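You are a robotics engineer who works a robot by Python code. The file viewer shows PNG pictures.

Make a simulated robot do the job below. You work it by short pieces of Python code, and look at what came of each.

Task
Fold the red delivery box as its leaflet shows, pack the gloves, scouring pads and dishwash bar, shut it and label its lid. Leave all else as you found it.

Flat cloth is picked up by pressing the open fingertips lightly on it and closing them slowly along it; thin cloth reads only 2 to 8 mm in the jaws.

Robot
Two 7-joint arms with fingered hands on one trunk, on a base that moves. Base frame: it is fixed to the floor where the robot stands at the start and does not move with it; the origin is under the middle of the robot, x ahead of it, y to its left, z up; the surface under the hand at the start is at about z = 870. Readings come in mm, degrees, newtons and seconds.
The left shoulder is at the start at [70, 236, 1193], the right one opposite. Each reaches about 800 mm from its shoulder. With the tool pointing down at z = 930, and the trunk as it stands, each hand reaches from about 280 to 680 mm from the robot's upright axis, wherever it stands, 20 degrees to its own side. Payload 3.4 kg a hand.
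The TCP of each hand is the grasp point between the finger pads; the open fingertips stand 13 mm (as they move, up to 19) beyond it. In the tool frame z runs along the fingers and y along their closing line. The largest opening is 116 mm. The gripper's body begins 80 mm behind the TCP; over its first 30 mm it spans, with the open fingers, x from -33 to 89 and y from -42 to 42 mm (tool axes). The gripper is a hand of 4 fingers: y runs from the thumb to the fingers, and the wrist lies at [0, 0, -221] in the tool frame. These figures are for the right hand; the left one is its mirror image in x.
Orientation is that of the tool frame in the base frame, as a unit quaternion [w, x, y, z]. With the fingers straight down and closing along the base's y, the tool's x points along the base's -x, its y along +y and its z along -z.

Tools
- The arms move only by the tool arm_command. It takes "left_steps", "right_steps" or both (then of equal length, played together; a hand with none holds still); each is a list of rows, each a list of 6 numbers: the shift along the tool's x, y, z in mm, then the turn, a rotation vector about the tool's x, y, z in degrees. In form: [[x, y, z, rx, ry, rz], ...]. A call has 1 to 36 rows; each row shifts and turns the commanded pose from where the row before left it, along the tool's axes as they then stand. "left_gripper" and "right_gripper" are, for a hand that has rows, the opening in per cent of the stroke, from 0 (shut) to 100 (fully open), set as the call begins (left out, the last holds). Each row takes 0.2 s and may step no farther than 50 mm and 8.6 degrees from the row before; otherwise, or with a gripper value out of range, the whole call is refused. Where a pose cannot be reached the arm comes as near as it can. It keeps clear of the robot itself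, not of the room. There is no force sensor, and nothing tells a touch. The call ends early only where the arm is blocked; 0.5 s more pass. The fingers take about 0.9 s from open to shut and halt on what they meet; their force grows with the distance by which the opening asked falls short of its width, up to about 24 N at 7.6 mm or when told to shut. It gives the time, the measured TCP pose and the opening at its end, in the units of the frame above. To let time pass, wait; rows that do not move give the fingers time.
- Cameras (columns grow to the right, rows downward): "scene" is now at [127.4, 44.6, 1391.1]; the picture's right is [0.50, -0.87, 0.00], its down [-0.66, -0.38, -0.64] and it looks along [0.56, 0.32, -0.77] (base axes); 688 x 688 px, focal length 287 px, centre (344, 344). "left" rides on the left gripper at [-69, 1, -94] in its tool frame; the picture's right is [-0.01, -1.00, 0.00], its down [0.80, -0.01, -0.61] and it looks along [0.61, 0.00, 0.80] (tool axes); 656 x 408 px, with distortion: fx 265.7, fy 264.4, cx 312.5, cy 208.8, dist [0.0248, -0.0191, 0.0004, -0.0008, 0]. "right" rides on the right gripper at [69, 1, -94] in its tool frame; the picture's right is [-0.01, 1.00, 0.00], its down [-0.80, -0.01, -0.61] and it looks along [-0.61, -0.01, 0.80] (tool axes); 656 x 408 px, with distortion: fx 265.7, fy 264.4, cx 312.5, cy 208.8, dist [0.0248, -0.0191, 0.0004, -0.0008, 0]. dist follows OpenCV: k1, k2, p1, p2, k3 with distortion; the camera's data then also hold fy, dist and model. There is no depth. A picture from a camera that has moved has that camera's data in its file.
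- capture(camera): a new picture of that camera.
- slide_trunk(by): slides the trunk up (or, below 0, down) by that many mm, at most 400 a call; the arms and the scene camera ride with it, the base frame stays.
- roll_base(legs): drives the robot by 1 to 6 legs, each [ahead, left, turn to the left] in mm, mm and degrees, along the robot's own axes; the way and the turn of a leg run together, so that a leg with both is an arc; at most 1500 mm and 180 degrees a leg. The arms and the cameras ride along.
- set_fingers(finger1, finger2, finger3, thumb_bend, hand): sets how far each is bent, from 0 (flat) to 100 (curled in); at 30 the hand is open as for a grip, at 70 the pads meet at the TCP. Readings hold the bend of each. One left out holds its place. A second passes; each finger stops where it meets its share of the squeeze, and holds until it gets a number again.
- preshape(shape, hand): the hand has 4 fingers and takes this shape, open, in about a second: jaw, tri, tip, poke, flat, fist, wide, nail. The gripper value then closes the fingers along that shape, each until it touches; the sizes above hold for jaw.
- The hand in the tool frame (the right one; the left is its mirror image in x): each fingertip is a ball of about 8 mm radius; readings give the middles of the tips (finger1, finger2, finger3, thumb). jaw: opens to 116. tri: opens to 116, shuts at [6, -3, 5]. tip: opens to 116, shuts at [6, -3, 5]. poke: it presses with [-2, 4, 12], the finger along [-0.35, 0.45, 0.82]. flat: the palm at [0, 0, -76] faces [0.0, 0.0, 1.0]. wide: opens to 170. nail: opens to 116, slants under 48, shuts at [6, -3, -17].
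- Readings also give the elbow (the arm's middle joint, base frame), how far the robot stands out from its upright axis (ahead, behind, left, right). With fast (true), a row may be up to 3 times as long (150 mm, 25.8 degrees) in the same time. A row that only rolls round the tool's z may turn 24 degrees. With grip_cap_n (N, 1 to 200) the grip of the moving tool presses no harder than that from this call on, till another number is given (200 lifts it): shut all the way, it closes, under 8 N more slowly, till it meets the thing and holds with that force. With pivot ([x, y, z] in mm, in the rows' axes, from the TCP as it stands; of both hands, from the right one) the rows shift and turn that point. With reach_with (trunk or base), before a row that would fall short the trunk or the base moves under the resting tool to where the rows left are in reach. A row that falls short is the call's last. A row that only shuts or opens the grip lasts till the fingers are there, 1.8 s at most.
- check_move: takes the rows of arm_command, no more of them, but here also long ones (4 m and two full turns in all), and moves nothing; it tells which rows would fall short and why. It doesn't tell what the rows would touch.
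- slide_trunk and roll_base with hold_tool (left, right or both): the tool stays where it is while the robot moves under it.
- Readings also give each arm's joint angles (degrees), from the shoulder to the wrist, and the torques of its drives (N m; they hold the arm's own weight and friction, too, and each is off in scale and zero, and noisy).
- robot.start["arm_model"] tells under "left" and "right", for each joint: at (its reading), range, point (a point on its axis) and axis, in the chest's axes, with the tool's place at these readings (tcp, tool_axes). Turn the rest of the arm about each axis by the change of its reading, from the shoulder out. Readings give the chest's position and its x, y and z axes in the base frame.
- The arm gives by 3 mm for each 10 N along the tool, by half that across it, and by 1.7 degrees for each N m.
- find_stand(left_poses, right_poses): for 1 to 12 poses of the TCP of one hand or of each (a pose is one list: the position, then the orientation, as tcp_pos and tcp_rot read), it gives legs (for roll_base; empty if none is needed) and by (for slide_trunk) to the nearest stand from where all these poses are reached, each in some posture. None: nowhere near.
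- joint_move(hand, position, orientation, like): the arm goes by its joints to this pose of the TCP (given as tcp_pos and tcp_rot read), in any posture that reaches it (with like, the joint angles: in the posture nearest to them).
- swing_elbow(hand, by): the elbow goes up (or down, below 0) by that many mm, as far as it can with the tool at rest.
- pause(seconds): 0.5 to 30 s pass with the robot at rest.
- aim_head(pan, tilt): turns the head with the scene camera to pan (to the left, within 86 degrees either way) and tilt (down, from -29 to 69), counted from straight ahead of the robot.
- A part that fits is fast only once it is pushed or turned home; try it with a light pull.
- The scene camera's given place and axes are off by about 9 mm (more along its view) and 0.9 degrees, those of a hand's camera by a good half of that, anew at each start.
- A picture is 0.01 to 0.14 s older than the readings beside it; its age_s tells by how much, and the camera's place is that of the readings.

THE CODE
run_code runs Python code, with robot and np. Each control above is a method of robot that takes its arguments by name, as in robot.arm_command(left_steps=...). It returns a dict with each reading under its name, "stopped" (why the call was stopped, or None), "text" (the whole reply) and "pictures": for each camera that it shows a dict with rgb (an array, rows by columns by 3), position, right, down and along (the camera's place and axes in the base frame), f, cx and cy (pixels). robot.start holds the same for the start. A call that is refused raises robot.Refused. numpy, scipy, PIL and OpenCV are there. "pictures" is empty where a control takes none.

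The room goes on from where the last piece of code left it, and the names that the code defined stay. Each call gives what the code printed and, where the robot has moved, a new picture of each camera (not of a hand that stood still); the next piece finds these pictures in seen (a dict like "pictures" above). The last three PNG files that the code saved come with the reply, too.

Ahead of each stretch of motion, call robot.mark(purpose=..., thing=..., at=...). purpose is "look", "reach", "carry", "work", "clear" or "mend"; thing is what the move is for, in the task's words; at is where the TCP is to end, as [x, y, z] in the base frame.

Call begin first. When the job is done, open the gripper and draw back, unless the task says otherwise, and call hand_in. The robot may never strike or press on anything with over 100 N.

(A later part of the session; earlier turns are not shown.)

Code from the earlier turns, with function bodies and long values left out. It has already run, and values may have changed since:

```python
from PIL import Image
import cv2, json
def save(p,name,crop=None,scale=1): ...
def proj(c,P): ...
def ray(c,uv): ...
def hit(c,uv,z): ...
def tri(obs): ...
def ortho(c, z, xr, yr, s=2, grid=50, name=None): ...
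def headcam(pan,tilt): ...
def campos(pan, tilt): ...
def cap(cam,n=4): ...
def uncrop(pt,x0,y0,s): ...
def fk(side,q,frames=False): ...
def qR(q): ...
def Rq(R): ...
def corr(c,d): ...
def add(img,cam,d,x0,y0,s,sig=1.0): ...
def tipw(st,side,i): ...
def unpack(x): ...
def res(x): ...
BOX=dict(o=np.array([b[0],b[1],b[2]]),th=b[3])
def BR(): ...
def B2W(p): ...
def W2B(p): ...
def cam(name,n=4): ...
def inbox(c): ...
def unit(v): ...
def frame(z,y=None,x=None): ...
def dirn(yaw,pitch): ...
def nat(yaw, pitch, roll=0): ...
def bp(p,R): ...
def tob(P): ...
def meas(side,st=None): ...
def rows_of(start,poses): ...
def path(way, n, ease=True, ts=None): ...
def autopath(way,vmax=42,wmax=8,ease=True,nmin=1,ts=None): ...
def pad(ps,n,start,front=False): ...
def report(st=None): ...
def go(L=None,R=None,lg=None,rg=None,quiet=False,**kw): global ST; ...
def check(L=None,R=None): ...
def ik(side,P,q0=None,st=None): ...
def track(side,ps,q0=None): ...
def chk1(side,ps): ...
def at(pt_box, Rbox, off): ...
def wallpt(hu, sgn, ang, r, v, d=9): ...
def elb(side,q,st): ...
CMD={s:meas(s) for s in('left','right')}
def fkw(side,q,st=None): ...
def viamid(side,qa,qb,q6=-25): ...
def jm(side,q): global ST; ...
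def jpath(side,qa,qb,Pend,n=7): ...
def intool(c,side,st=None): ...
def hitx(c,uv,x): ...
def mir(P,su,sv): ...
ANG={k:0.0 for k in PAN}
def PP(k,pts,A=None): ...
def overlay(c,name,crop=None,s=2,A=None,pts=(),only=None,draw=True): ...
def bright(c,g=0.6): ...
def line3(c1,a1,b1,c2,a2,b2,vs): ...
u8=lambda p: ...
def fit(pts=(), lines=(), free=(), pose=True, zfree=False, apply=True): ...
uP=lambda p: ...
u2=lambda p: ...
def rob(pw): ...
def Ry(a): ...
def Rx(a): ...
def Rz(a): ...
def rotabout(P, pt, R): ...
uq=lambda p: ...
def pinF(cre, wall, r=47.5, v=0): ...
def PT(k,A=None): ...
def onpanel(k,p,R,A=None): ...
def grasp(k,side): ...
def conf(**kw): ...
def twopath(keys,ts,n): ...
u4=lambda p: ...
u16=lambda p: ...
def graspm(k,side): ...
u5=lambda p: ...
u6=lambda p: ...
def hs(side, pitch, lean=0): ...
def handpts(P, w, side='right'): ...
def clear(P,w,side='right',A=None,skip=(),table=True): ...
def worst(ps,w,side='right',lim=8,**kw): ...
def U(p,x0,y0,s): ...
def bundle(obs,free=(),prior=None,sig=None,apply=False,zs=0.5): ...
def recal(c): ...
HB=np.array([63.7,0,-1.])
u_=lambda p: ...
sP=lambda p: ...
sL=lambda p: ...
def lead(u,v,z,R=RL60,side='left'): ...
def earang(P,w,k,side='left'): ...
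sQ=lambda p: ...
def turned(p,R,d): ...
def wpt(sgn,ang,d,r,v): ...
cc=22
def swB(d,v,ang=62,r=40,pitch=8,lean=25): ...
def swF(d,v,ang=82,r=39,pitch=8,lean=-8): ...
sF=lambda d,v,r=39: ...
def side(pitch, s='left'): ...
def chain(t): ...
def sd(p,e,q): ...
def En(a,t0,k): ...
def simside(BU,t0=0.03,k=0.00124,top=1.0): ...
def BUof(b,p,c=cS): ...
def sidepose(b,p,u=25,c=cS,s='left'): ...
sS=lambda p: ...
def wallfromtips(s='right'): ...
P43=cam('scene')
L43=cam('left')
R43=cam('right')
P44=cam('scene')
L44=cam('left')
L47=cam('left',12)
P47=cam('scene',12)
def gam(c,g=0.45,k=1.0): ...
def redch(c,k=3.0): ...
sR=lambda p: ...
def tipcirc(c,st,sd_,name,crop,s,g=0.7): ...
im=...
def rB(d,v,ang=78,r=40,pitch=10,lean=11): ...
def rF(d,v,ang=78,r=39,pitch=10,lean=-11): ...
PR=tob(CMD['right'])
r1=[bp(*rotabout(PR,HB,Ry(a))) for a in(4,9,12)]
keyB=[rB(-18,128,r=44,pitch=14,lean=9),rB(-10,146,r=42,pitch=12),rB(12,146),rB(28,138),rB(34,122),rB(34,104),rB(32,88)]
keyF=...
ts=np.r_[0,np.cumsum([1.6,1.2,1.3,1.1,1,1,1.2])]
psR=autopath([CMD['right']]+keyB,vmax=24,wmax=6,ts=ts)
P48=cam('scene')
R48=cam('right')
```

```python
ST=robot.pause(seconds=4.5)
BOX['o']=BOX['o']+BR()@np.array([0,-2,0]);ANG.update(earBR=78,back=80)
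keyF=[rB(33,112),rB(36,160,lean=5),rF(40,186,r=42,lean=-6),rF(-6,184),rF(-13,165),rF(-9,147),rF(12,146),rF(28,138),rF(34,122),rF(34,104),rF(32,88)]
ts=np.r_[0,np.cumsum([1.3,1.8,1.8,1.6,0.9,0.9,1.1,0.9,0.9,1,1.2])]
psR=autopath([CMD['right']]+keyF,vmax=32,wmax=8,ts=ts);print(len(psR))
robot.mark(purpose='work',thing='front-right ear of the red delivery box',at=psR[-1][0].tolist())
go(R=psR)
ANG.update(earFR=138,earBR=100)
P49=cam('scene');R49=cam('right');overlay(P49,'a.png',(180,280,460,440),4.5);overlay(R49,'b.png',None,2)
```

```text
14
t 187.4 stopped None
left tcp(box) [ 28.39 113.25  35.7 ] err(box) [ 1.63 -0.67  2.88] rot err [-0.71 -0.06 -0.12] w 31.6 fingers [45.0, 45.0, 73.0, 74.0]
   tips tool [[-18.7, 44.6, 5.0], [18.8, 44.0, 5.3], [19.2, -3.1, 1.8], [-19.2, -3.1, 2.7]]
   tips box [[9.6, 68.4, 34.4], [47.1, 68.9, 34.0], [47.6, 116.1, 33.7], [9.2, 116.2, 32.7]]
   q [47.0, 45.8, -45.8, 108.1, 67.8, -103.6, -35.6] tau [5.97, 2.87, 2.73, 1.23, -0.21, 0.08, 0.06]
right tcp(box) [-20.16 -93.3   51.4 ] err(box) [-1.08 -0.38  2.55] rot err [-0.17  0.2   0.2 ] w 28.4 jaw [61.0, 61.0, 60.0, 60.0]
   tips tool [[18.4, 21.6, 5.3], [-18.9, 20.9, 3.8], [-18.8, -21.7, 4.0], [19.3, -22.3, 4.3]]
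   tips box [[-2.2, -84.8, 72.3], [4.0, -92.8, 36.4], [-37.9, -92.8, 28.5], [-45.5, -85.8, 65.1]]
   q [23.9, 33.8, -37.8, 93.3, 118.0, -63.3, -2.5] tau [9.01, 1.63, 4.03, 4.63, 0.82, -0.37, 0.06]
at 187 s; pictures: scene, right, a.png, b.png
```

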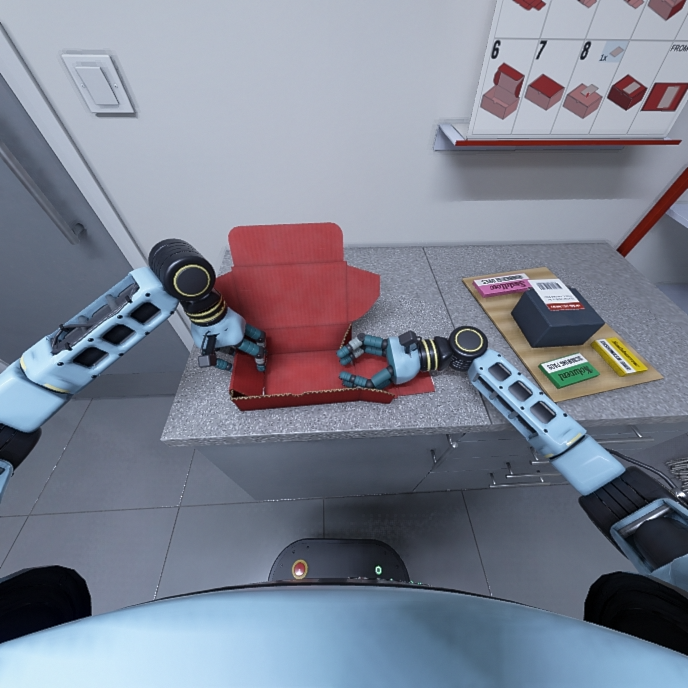

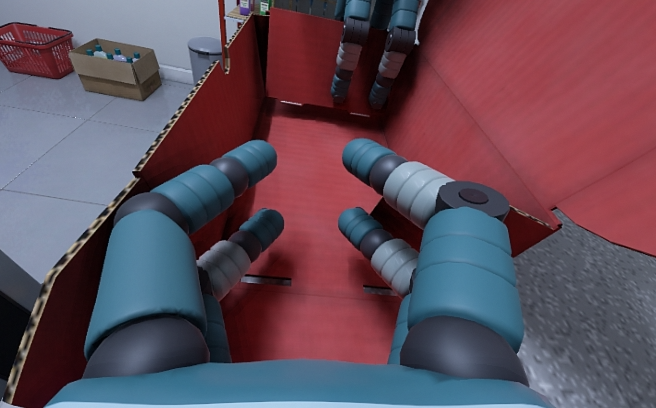

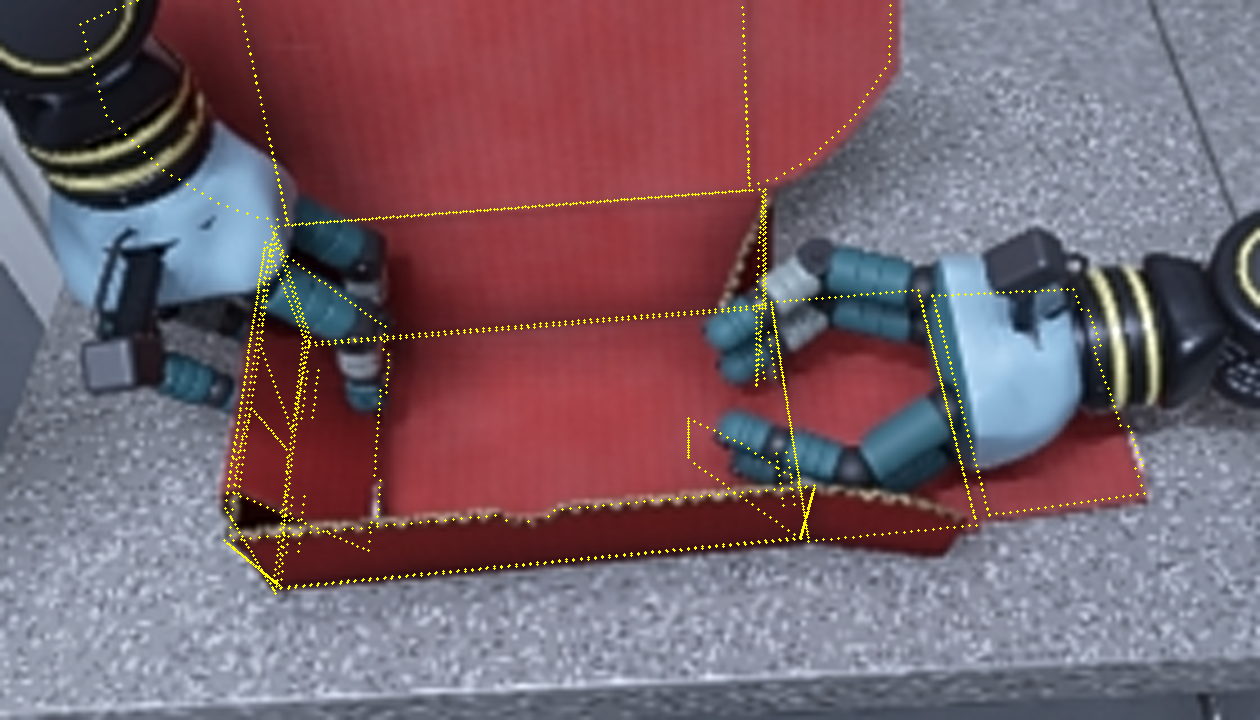

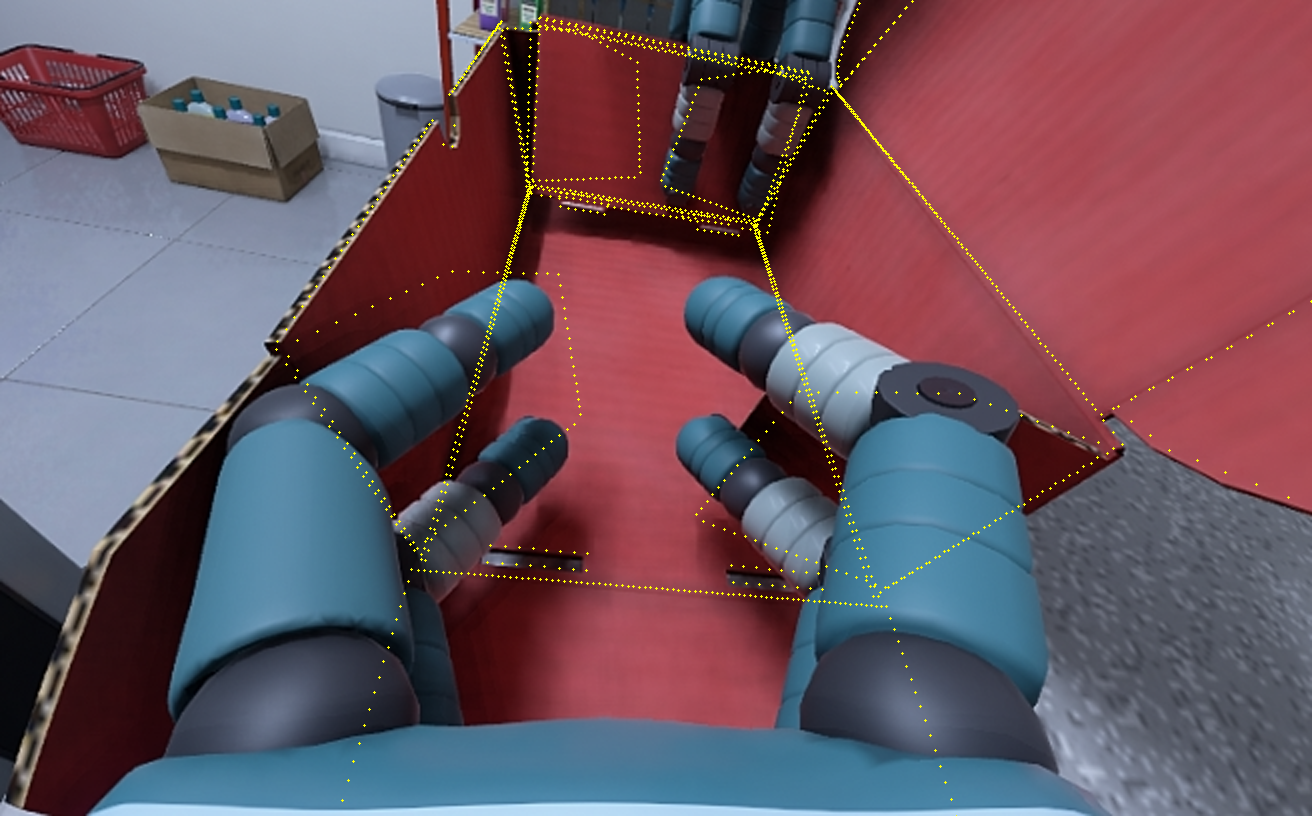

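```python
ANG.update(earFR=-14,earBR=78,back=79)
keyF=[rF(33,140),rF(30,192),rF(8,204),rF(-22,202),rF(-32,182),rF(-26,152,r=40),rF(-8,146),rF(12,146),rF(28,138),rF(34,122),rF(34,104),rF(32,88)]
ts=np.r_[0,np.cumsum([2,2,1.3,1.4,1.2,1.4,1.1,1.1,1,1,1,1.2])]
psR=autopath([CMD['right']]+keyF,vmax=29,wmax=8,ts=ts);print(len(psR))
worst(psR[:12],28,'right',lim=14)
```

```text
1
0 [-19. -93.  49.] {'front': 7, 'earFR': 4, 'earBR': -10}
at 187 s; pictures: none, as the robot has not moved
```

```python
def autopath(way,vmax=42,wmax=8,ease=True,nmin=1,ts=None):
    D=path(way,400,False,ts);r=np.array(rows_of(way[0],D))
    n0=int(np.ceil(max(np.linalg.norm(r[:,:3],axis=1).sum()/vmax,np.linalg.norm(r[:,3:],axis=1).sum()/wmax)))
    for n in range(max(nmin,n0,1),200):
        ps=path(way,n,ease,ts);r=np.array(rows_of(way[0],ps))
        if np.linalg.norm(r[:,:3],axis=1).max()<=vmax and np.linalg.norm(r[:,3:],axis=1).max()<=wmax: return ps
psR=autopath([CMD['right']]+keyF,vmax=29,wmax=8,ts=ts);print(len(psR))
worst(psR[:12],28,'right',lim=14)
```

```text
18
0 [ -19. -103.   49.] {'front': 13, 'earFR': 7, 'earBR': -10}
1 [ -18. -123.   49.] {'earFR': 12, 'earBR': -5}
2 [ -18. -148.   49.] {}
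3 [ -18. -176.   49.] {}
4 [ -21. -197.   48.] {}
5 [ -36. -207.   45.] {'inR': 14}
6 [ -57. -209.   41.] {'table': 11}
7 [ -74. -205.   37.] {'table': 7}
8 [ -82. -188.   36.] {'table': 5, 'earFR': 12, 'outR': 13, 'stripR': 13, 'inR': 14}
9 [ -80. -165.   37.] {'table': 7, 'earFR': 7, 'outR': 14}
10 [ -70. -154.   39.] {'table': 9, 'earFR': 0}
11 [ -53. -151.   42.] {'table': 12, 'earFR': -8, 'outR': 11}
at 187 s; pictures: none, as the robot has not moved
```

```python
robot.mark(purpose='mend',thing='front-right ear of the red delivery box',at=psR[-1][0].tolist())
go(R=psR)
ANG.update(earFR=138,earBR=105)
P50=cam('scene');R50=cam('right');overlay(P50,'a.png',(180,280,460,440),4.5);overlay(R50,'b.png',None,2)
```

```text
t 191.6 stopped None
left tcp(box) [ 28.89 113.31  35.5 ] err(box) [ 2.12 -0.61  2.68] rot err [-0.59 -0.04  0.11] w 31.4 fingers [45.0, 45.0, 73.0, 74.0]
   tips tool [[-18.7, 44.6, 5.0], [18.8, 44.0, 5.3], [18.8, -2.0, 2.2], [-18.8, -2.0, 1.8]]
   tips box [[10.2, 68.4, 34.1], [47.7, 69.0, 33.8], [47.7, 115.1, 33.2], [10.1, 115.1, 33.5]]
   q [46.9, 45.8, -45.8, 108.1, 67.6, -103.5, -35.4] tau [6.04, 2.34, 2.17, 1.43, 0.16, -0.19, -0.07]
right tcp(box) [-20.   -92.88  49.9 ] err(box) [-0.93  0.04  1.05] rot err [0.02 0.37 0.03] w 28.0 jaw [61.0, 61.0, 61.0, 60.0]
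   tips tool [[19.6, 20.9, 3.4], [-18.9, 20.9, 3.8], [-19.8, -21.6, 4.6], [17.7, -20.8, 2.8]]
   tips box [[-2.9, -86.1, 72.1], [4.1, -92.4, 34.8], [-37.5, -91.8, 26.0], [-43.6, -87.1, 62.7]]
   q [23.8, 33.7, -37.9, 93.0, 118.0, -63.4, -2.8] tau [9.03, 1.68, 3.81, 3.99, 0.62, -0.36, 0.03]
at 192 s; pictures: scene, a.png, b.png
```

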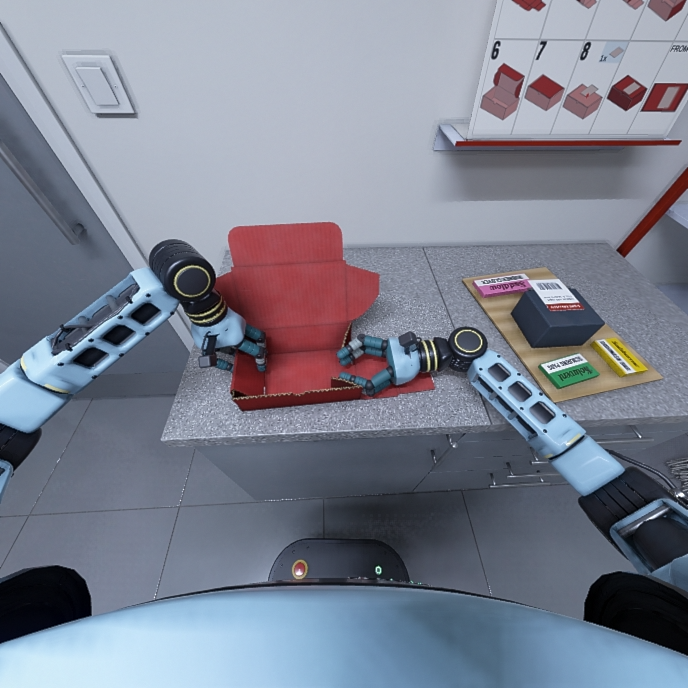

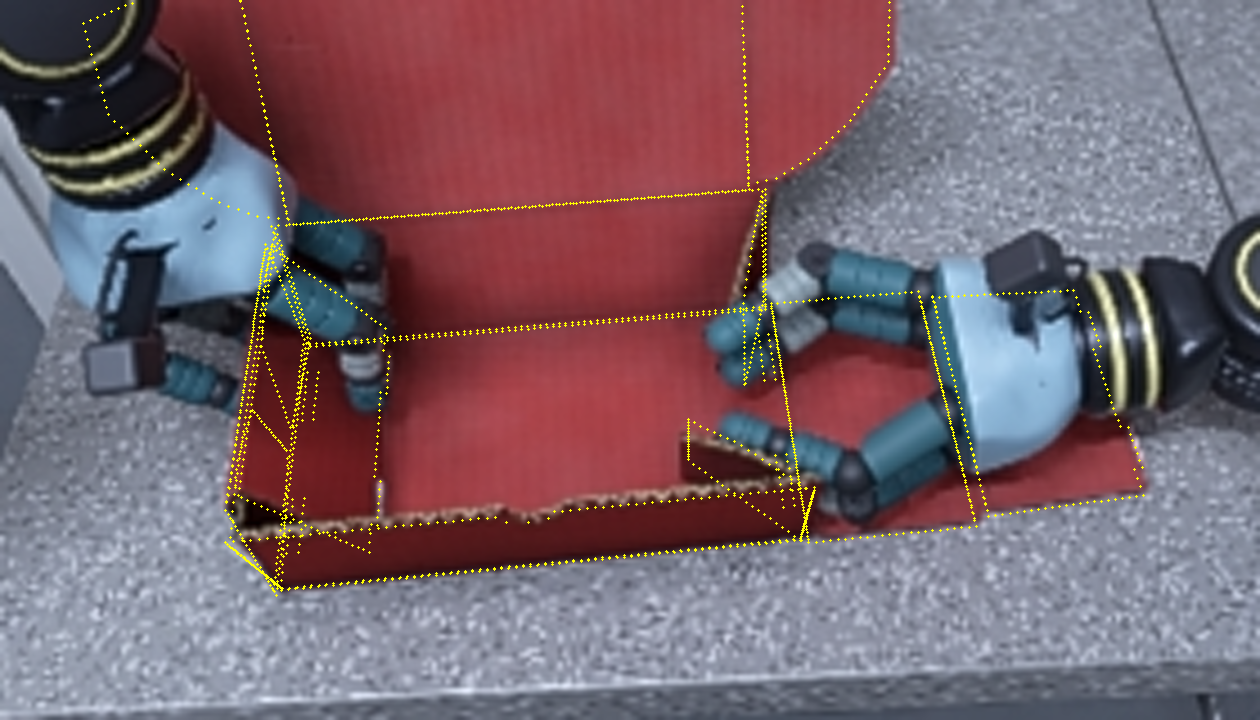

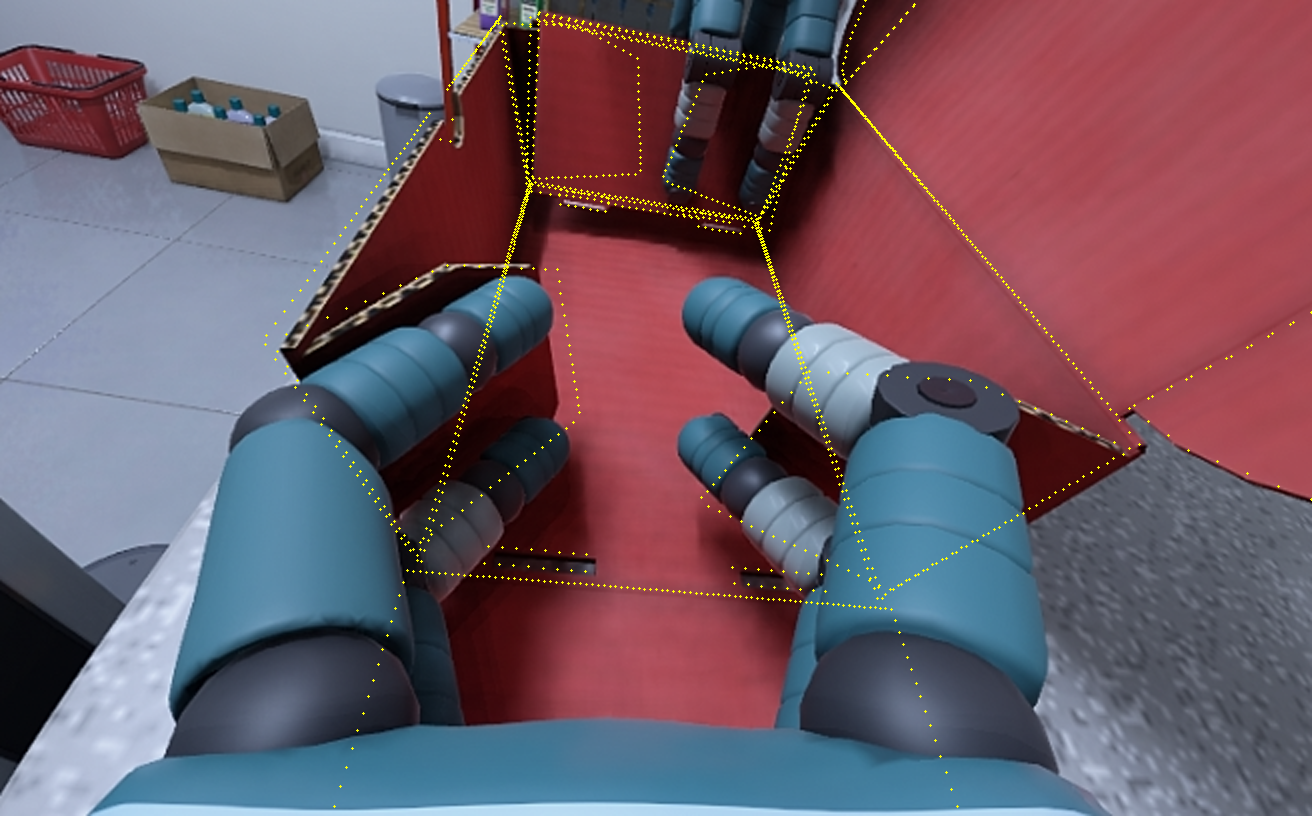

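```python
ST=robot.pause(seconds=3.5)
BOX['o']=BOX['o']+BR()@np.array([1.5,0,0])
RC=hs('right',14,0)
psR=autopath([CMD['right'],bp([-15,-120,48],hs('right',11,-7)),bp([0,-152,38],RC)],vmax=22,wmax=6)
robot.mark(purpose='reach',thing='front and back walls of the red delivery box',at=B2W([0,-98,37]).tolist())
go(R=psR,quiet=True)
ST=robot.preshape(shape='wide',hand='right')
ANG.update(earFR=80,earBR=78,front=80,back=79)
R51=cam('right');overlay(R51,'b.png',None,2);report()
```

```text
t 197.9 stopped None
left tcp(box) [ 27.2  113.19  35.4 ] err(box) [ 1.94 -0.73  2.58] rot err [-0.58 -0.15  0.35] w 31.1 fingers [45.0, 45.0, 73.0, 75.0]
   tips tool [[-18.7, 44.6, 5.0], [18.8, 44.0, 5.3], [18.8, -2.0, 2.2], [-18.8, -2.0, 1.8]]
   tips box [[8.7, 68.2, 33.9], [46.2, 69.0, 33.7], [46.0, 115.1, 33.1], [8.4, 114.9, 33.4]]
   q [46.9, 45.8, -45.8, 108.2, 67.6, -103.5, -35.1] tau [6.36, 2.68, 2.56, 1.29, 0.07, -0.27, -0.23]
right tcp(box) [   1.22 -153.     39.3 ] err(box) [ 1.22 -1.    1.3 ] rot err [ 0.08 -0.02  0.03] w 166.4 wide [1.0, 0.0, 0.0, 7.0]
   tips tool [[18.1, 90.7, -10.4], [-19.4, 92.2, -11.8], [-18.7, -91.8, -11.1], [18.3, -92.2, -11.9]]
   tips box [[91.9, -158.7, 59.4], [93.4, -169.1, 23.3], [-90.6, -168.3, 23.8], [-91.0, -160.2, 59.9]]
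   q [29.4, 36.5, -37.2, 83.5, 120.7, -72.7, 4.1] tau [9.96, 3.97, 5.3, 3.88, 0.86, -0.12, 0.05]
at 198 s; pictures: scene, right, b.png
```

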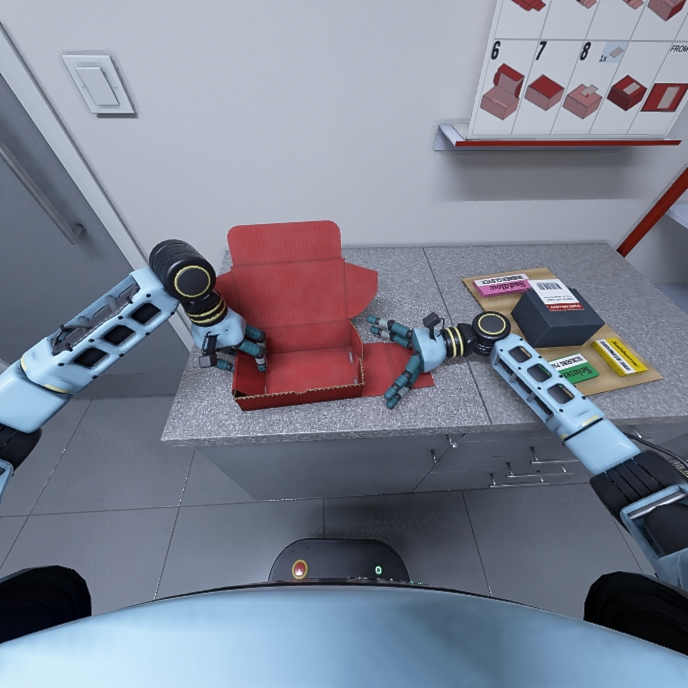

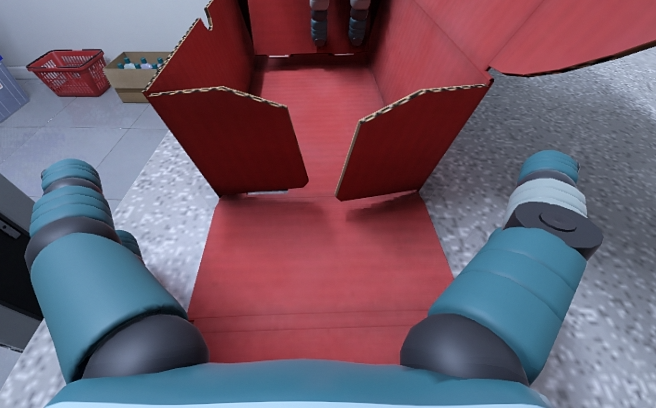

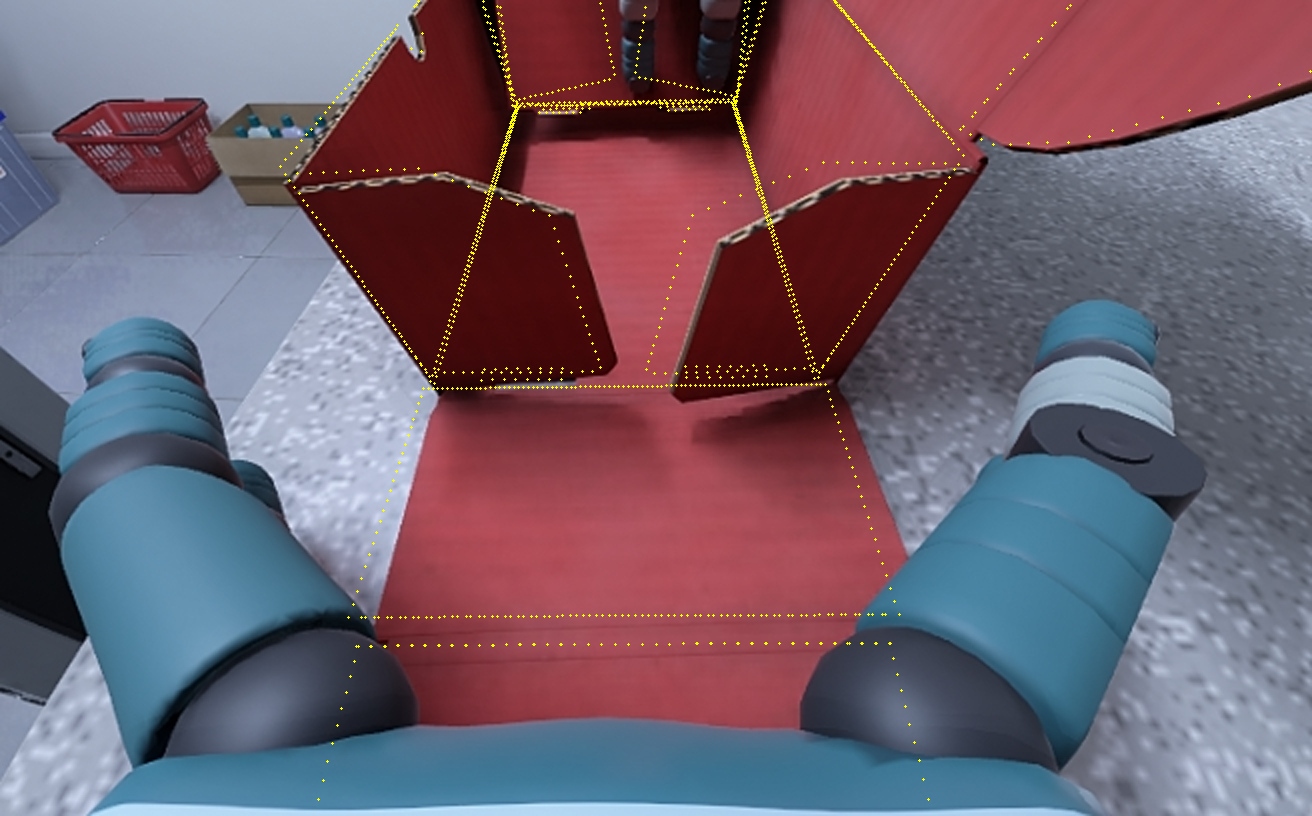

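```python
P51=cam('scene')
pts=[(R51,'front',(-137.2,-110,-2),u_((286,184))),(R51,'back',(137.2,-110,-2),u_((987,158))),(R51,'earFR',(-119.5,-170,-1),u_((573,215))),(R51,'earBR',(119.5,-170,-1),u_((722,243))),(R51,'earBR',(70,-170,-1),u_((678,401))),
(R51,'outR',(-65.3,-113.2),u_((438,398))),(R51,'outR',(65.3,-113.2),u_((838,388))),(R51,'outR',(-65.3,-187),u_((377,641))),(R51,'inL',(-44,268,-2),u_((538,112))),(R51,'inL',(44,268,-2),u_((709,108)))]
fit(pts=pts,free=['front','back','earFR','earBR','inL'])
overlay(R51,'b.png',None,2);overlay(P51,'a.png',(180,280,460,440),4.5);report()
```

```text
shift(box) [ 2.08 -3.23 -0.  ] turn 1.91 {'front': np.float64(79.4), 'back': np.float64(81.0), 'earFR': np.float64(83.4), 'earBR': np.float64(72.1), 'inL': np.float64(90.3)}
 res [-1.  -1.5  0.6 -1.1  0.4  0.1  0.2  2.3 -2.2 -0.8 -0.3  1.2  3.1 -1.2 -0.2 -0.4 -0.7  0.9  0.8  0.1]
{'o': array([556.1, 427.3, 870.2]), 'th': np.float64(-4.934981863018699)}
t 197.9 stopped None
left tcp(box) [ 28.97 115.52  35.4 ] err(box) [ 1.91 -0.79  2.58] rot err [-0.59 -0.13  0.35] w 31.1 fingers [45.0, 45.0, 73.0, 75.0]
   tips tool [[-18.7, 44.6, 5.0], [18.8, 44.0, 5.3], [18.8, -2.0, 2.2], [-18.8, -2.0, 1.8]]
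   tips box [[9.0, 71.2, 33.9], [46.5, 70.7, 33.7], [47.8, 116.8, 33.1], [10.2, 117.9, 33.4]]
   q [46.9, 45.8, -45.8, 108.2, 67.6, -103.5, -35.1] tau [6.36, 2.68, 2.56, 1.29, 0.07, -0.27, -0.23]
right tcp(box) [  -5.85 -149.66   39.3 ] err(box) [ 1.18 -1.04  1.3 ] rot err [ 0.08 -0.03  0.03] w 166.4 wide [1.0, 0.0, 0.0, 7.0]
   tips tool [[18.1, 90.7, -10.4], [-19.4, 92.2, -11.8], [-18.7, -91.8, -11.1], [18.3, -92.2, -11.9]]
   tips box [[84.6, -158.4, 59.4], [85.8, -168.8, 23.3], [-98.1, -161.9, 23.8], [-98.2, -153.8, 59.9]]
   q [29.4, 36.5, -37.2, 83.5, 120.7, -72.7, 4.1] tau [9.96, 3.97, 5.3, 3.88, 0.86, -0.12, 0.05]
at 198 s; pictures: b.png, a.png
```

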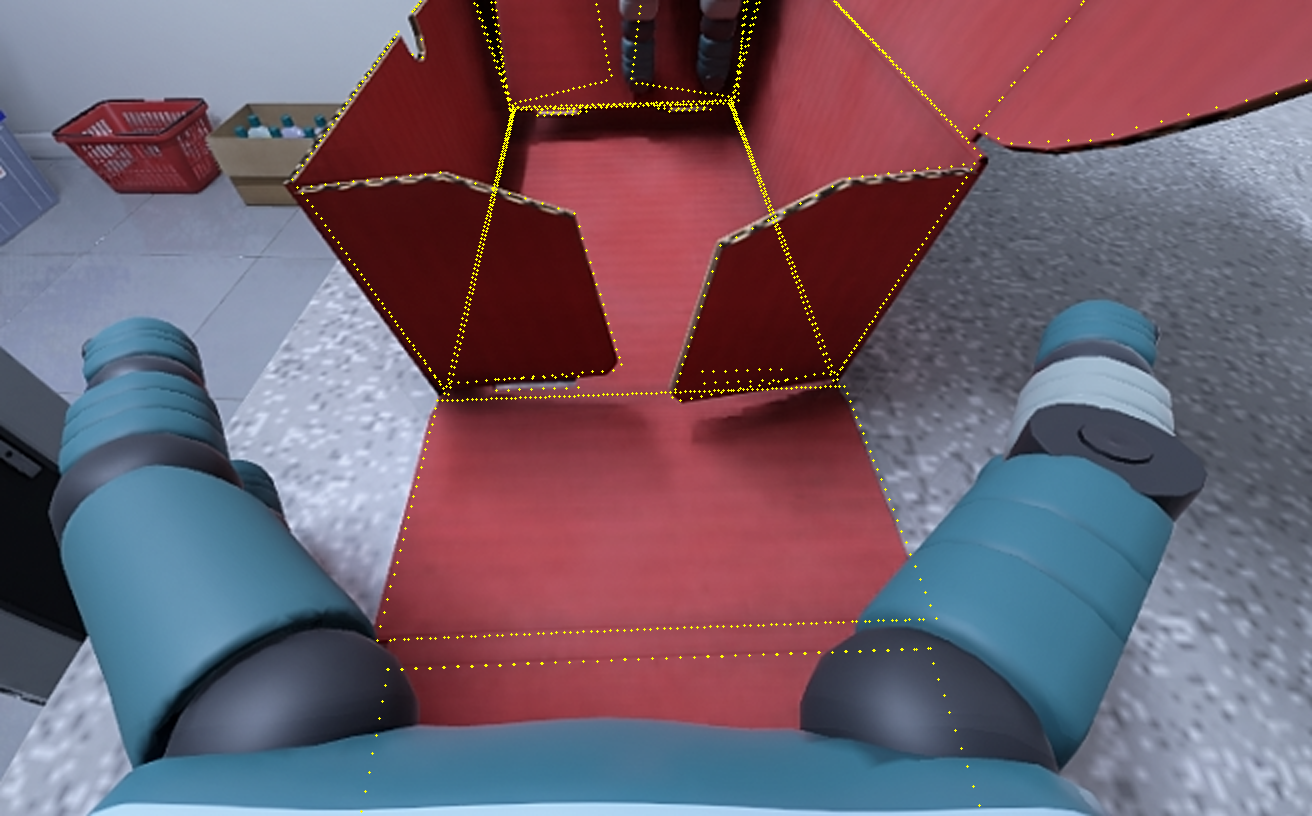

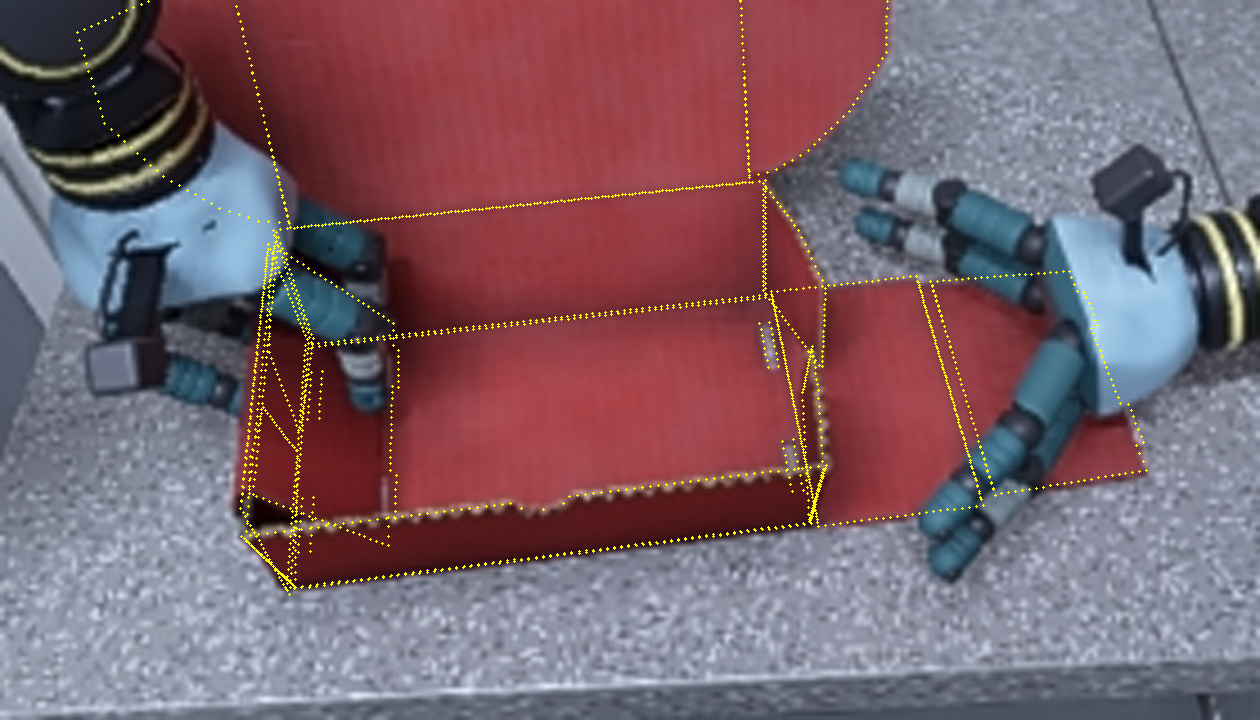

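```python
psR=autopath([CMD['right'],bp([-1,-102,35],RC)],vmax=18)
go(R=psR,quiet=True)
robot.mark(purpose='work',thing='front and back walls of the red delivery box',at=psR[-1][0].tolist())
go(R=[CMD['right']],rg=87,grip_cap_n=16)
ANG.update(front=87,back=87)
P52=cam('scene');R52=cam('right');L52=cam('left');overlay(P52,'a.png',(180,280,460,440),4.5);overlay(R52,'b.png',None,2);save(L52,'c.png',None,2)
```

```text
t 200.4 stopped None
left tcp(box) [ 28.97 115.52  35.5 ] err(box) [ 1.91 -0.79  2.68] rot err [-0.47 -0.13  0.35] w 30.9 fingers [45.0, 46.0, 73.0, 75.0]
   tips tool [[-18.7, 44.6, 5.0], [19.1, 42.9, 4.7], [18.8, -2.0, 2.2], [-18.8, -2.0, 1.8]]
   tips box [[9.0, 71.2, 33.9], [46.9, 71.9, 34.2], [47.8, 116.8, 33.2], [10.2, 117.9, 33.5]]
   q [46.9, 45.8, -45.8, 108.1, 67.5, -103.5, -35.1] tau [6.53, 1.54, 2.33, 1.49, 0.37, -0.3, -0.24]
right tcp(box) [  -1.14 -102.98   35.9 ] err(box) [-0.14 -0.98  0.9 ] rot err [ 0.09 -0.04 -0.14] w 147.9 wide [13.0, 15.0, 18.0, 30.0]
   tips tool [[18.9, 80.9, -5.2], [-19.1, 80.3, -3.0], [-18.6, -77.8, -3.1], [18.0, -84.8, -6.7]]
   tips box [[79.7, -103.7, 55.6], [79.2, -110.7, 18.1], [-78.9, -110.3, 18.5], [-86.0, -105.0, 54.9]]
   q [31.7, 30.7, -40.5, 82.1, 117.0, -70.6, 5.9] tau [10.5, 1.63, 5.27, 3.78, 0.83, 0.43, 0.17]
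at 200 s; pictures: scene, right, a.png, b.png, c.png
```

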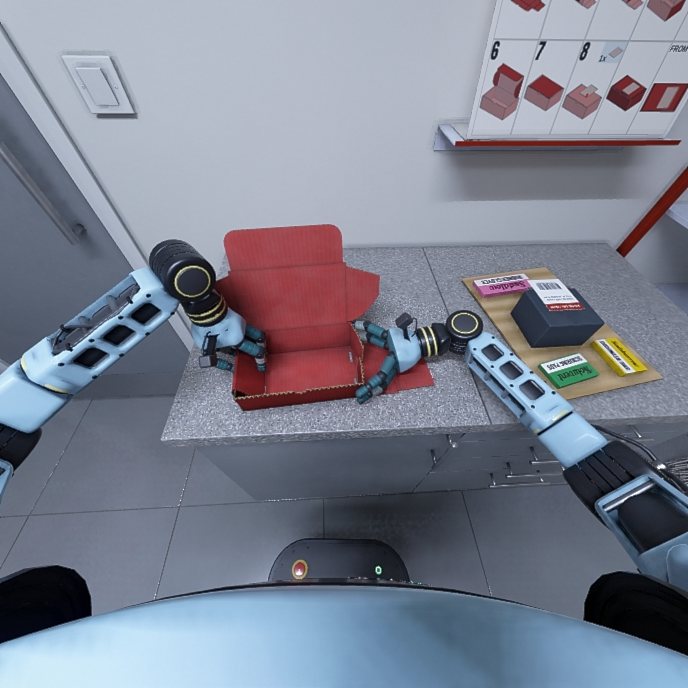

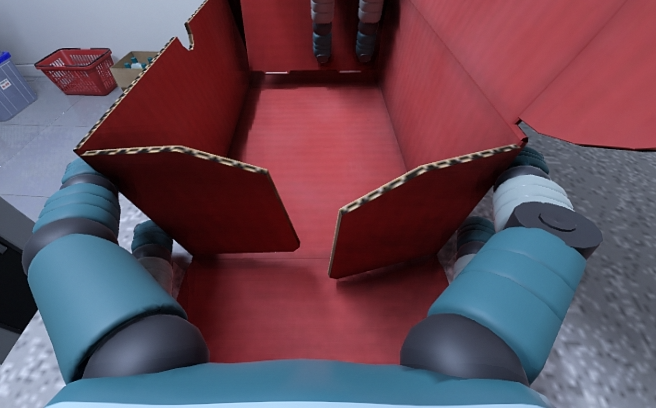

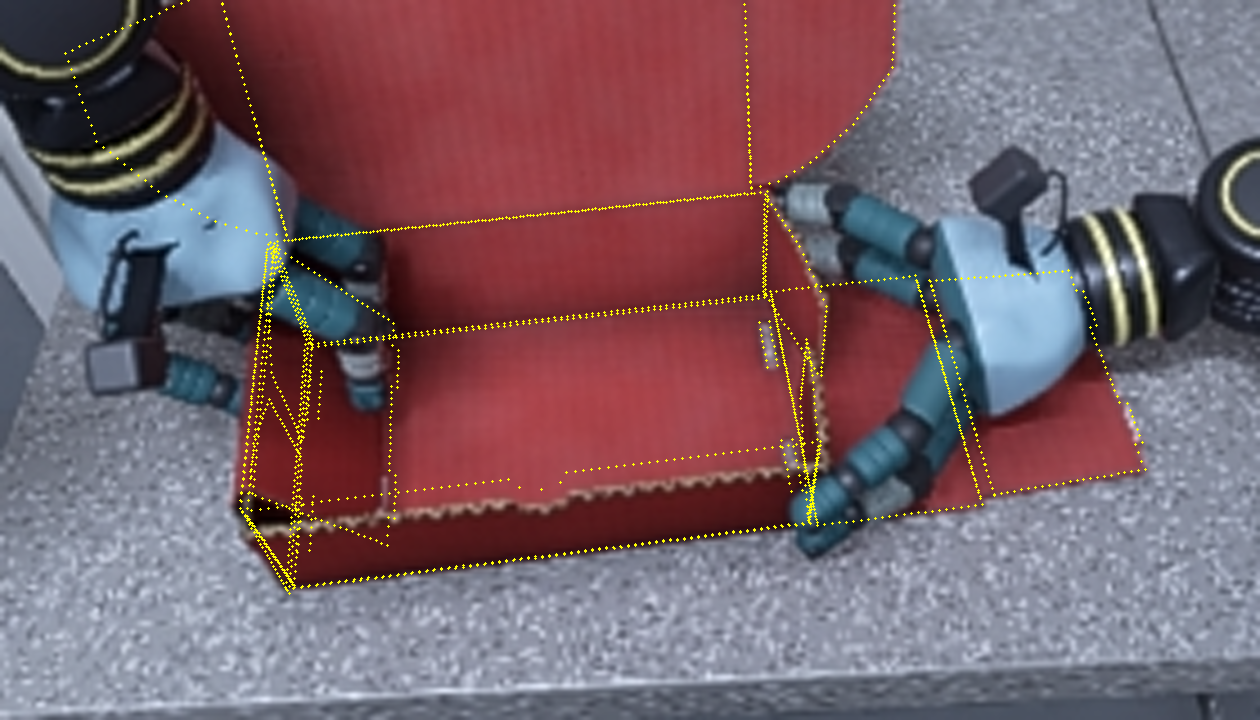

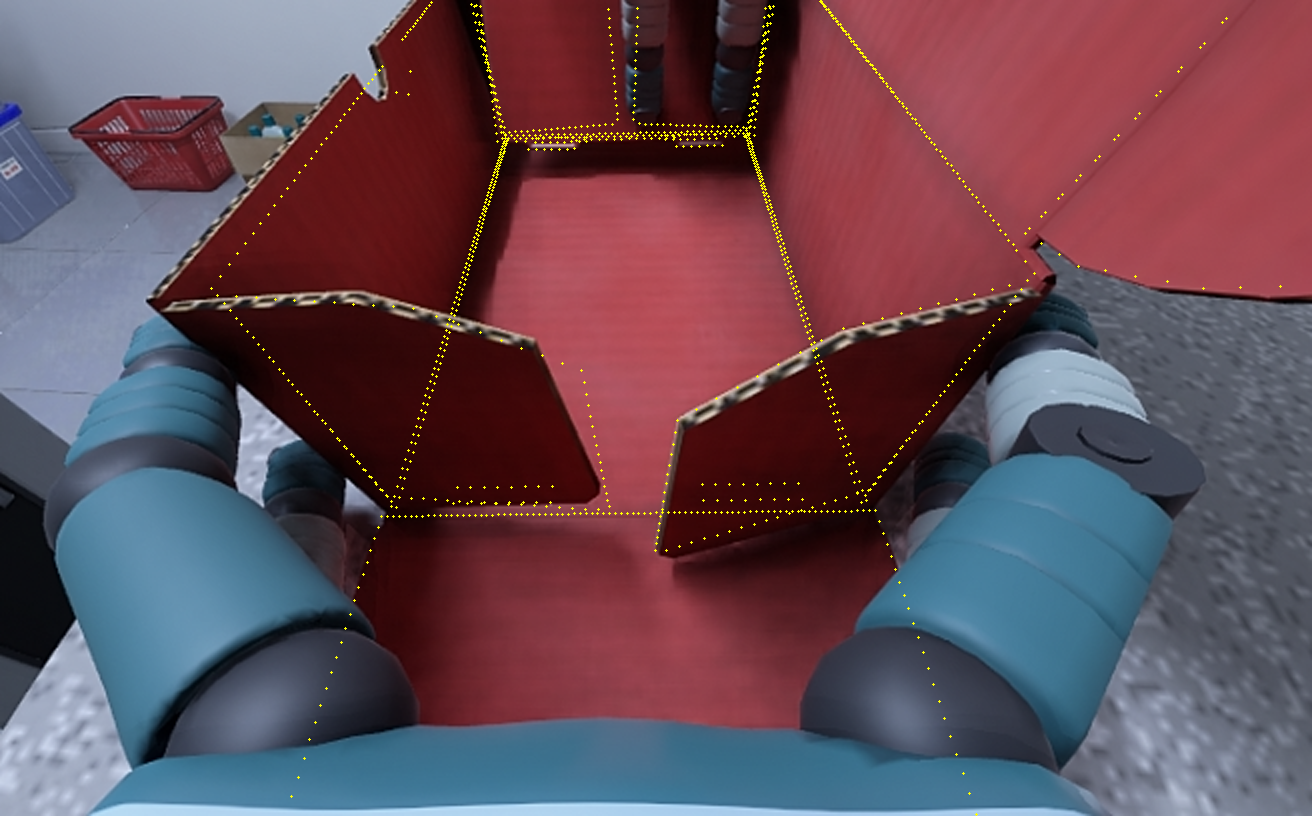

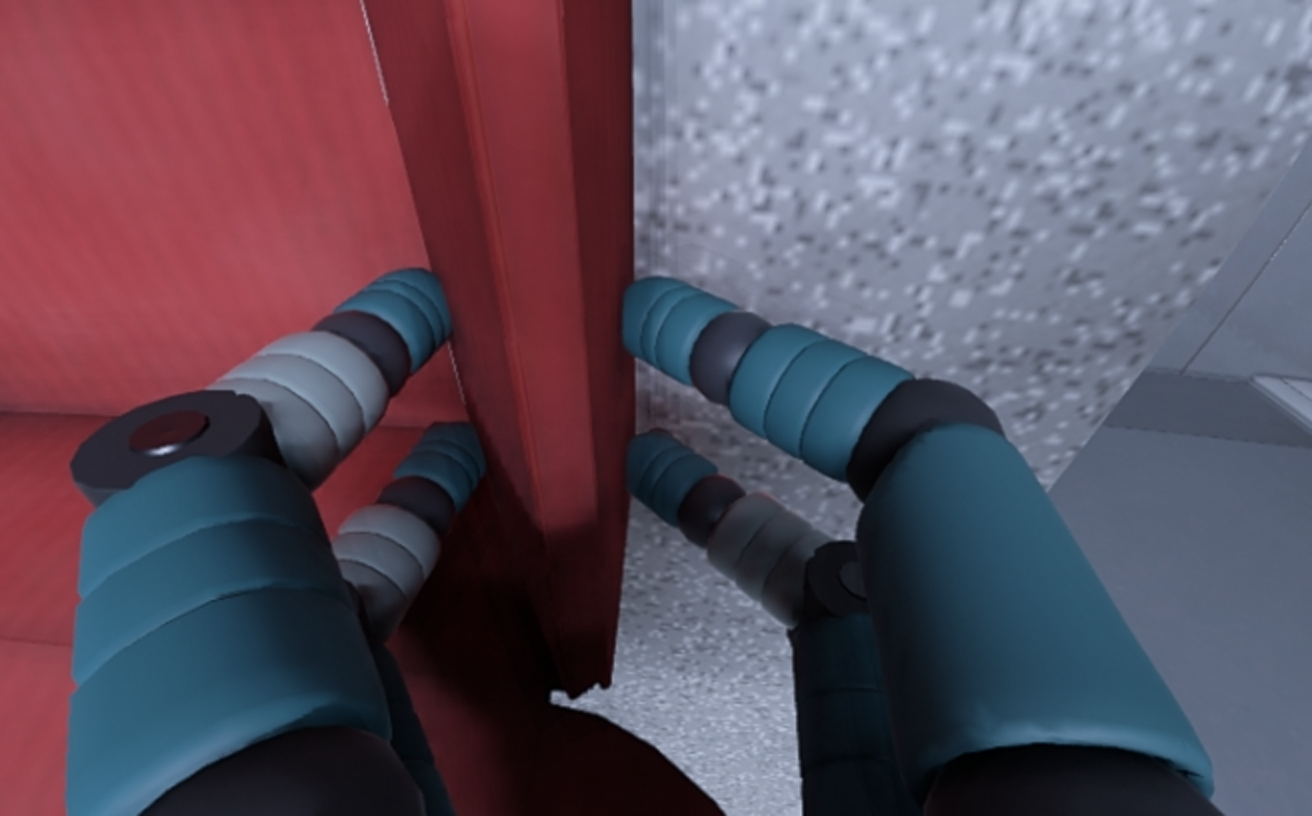

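```python
ST=robot.set_fingers(finger1=40,finger2=40,hand='left')
PL=tob(CMD['left']);PR=tob(CMD['right'])
go(L=[bp(PL[0]+[0,4,1.5],PL[1])],R=[bp(PR[0]+[1,0,0],PR[1])],quiet=True)
go(R=[CMD['right']],rg=81)
P53=cam('scene');R53=cam('right');L53=cam('left');overlay(P53,'a.png',(180,280,460,440),4.5);overlay(R53,'b.png',None,2);save(L53,'c.png',None,2)
```

```text
t 204.0 stopped None
left tcp(box) [ 27.68 121.23  34.3 ] err(box) [ 0.61  0.92 -0.02] rot err [ 0.09  0.1  -0.12] w 36.8 fingers [42.0, 45.0, 73.0, 74.0]
   tips tool [[-18.8, 49.1, 5.9], [19.4, 45.6, 5.8], [19.3, -3.9, 1.8], [-18.8, -2.0, 1.8]]
   tips box [[7.1, 72.5, 31.8], [45.4, 74.7, 31.6], [47.1, 124.3, 32.2], [9.0, 123.8, 32.4]]
   q [46.7, 46.5, -45.8, 108.5, 67.6, -103.8, -35.8] tau [9.8, 2.31, 5.5, 2.32, 0.38, 0.37, -0.01]
right tcp(box) [   0.15 -101.67   35.9 ] err(box) [0.15 0.33 0.9 ] rot err [-0.04  0.18 -0.17] w 140.8 wide [23.0, 24.0, 23.0, 33.0]
   tips tool [[19.4, 73.3, 0.4], [-18.2, 72.0, -0.2], [-19.1, -72.6, 0.4], [19.7, -75.5, -2.6]]
   tips box [[73.5, -96.8, 54.4], [72.1, -106.5, 18.1], [-72.5, -105.7, 17.5], [-75.3, -99.2, 55.9]]
   q [31.8, 30.5, -40.6, 82.0, 116.9, -70.6, 6.1] tau [10.36, 2.11, 4.51, 3.69, 0.68, -0.04, 0.05]
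at 204 s; pictures: scene, right, left, a.png, b.png, c.png
```

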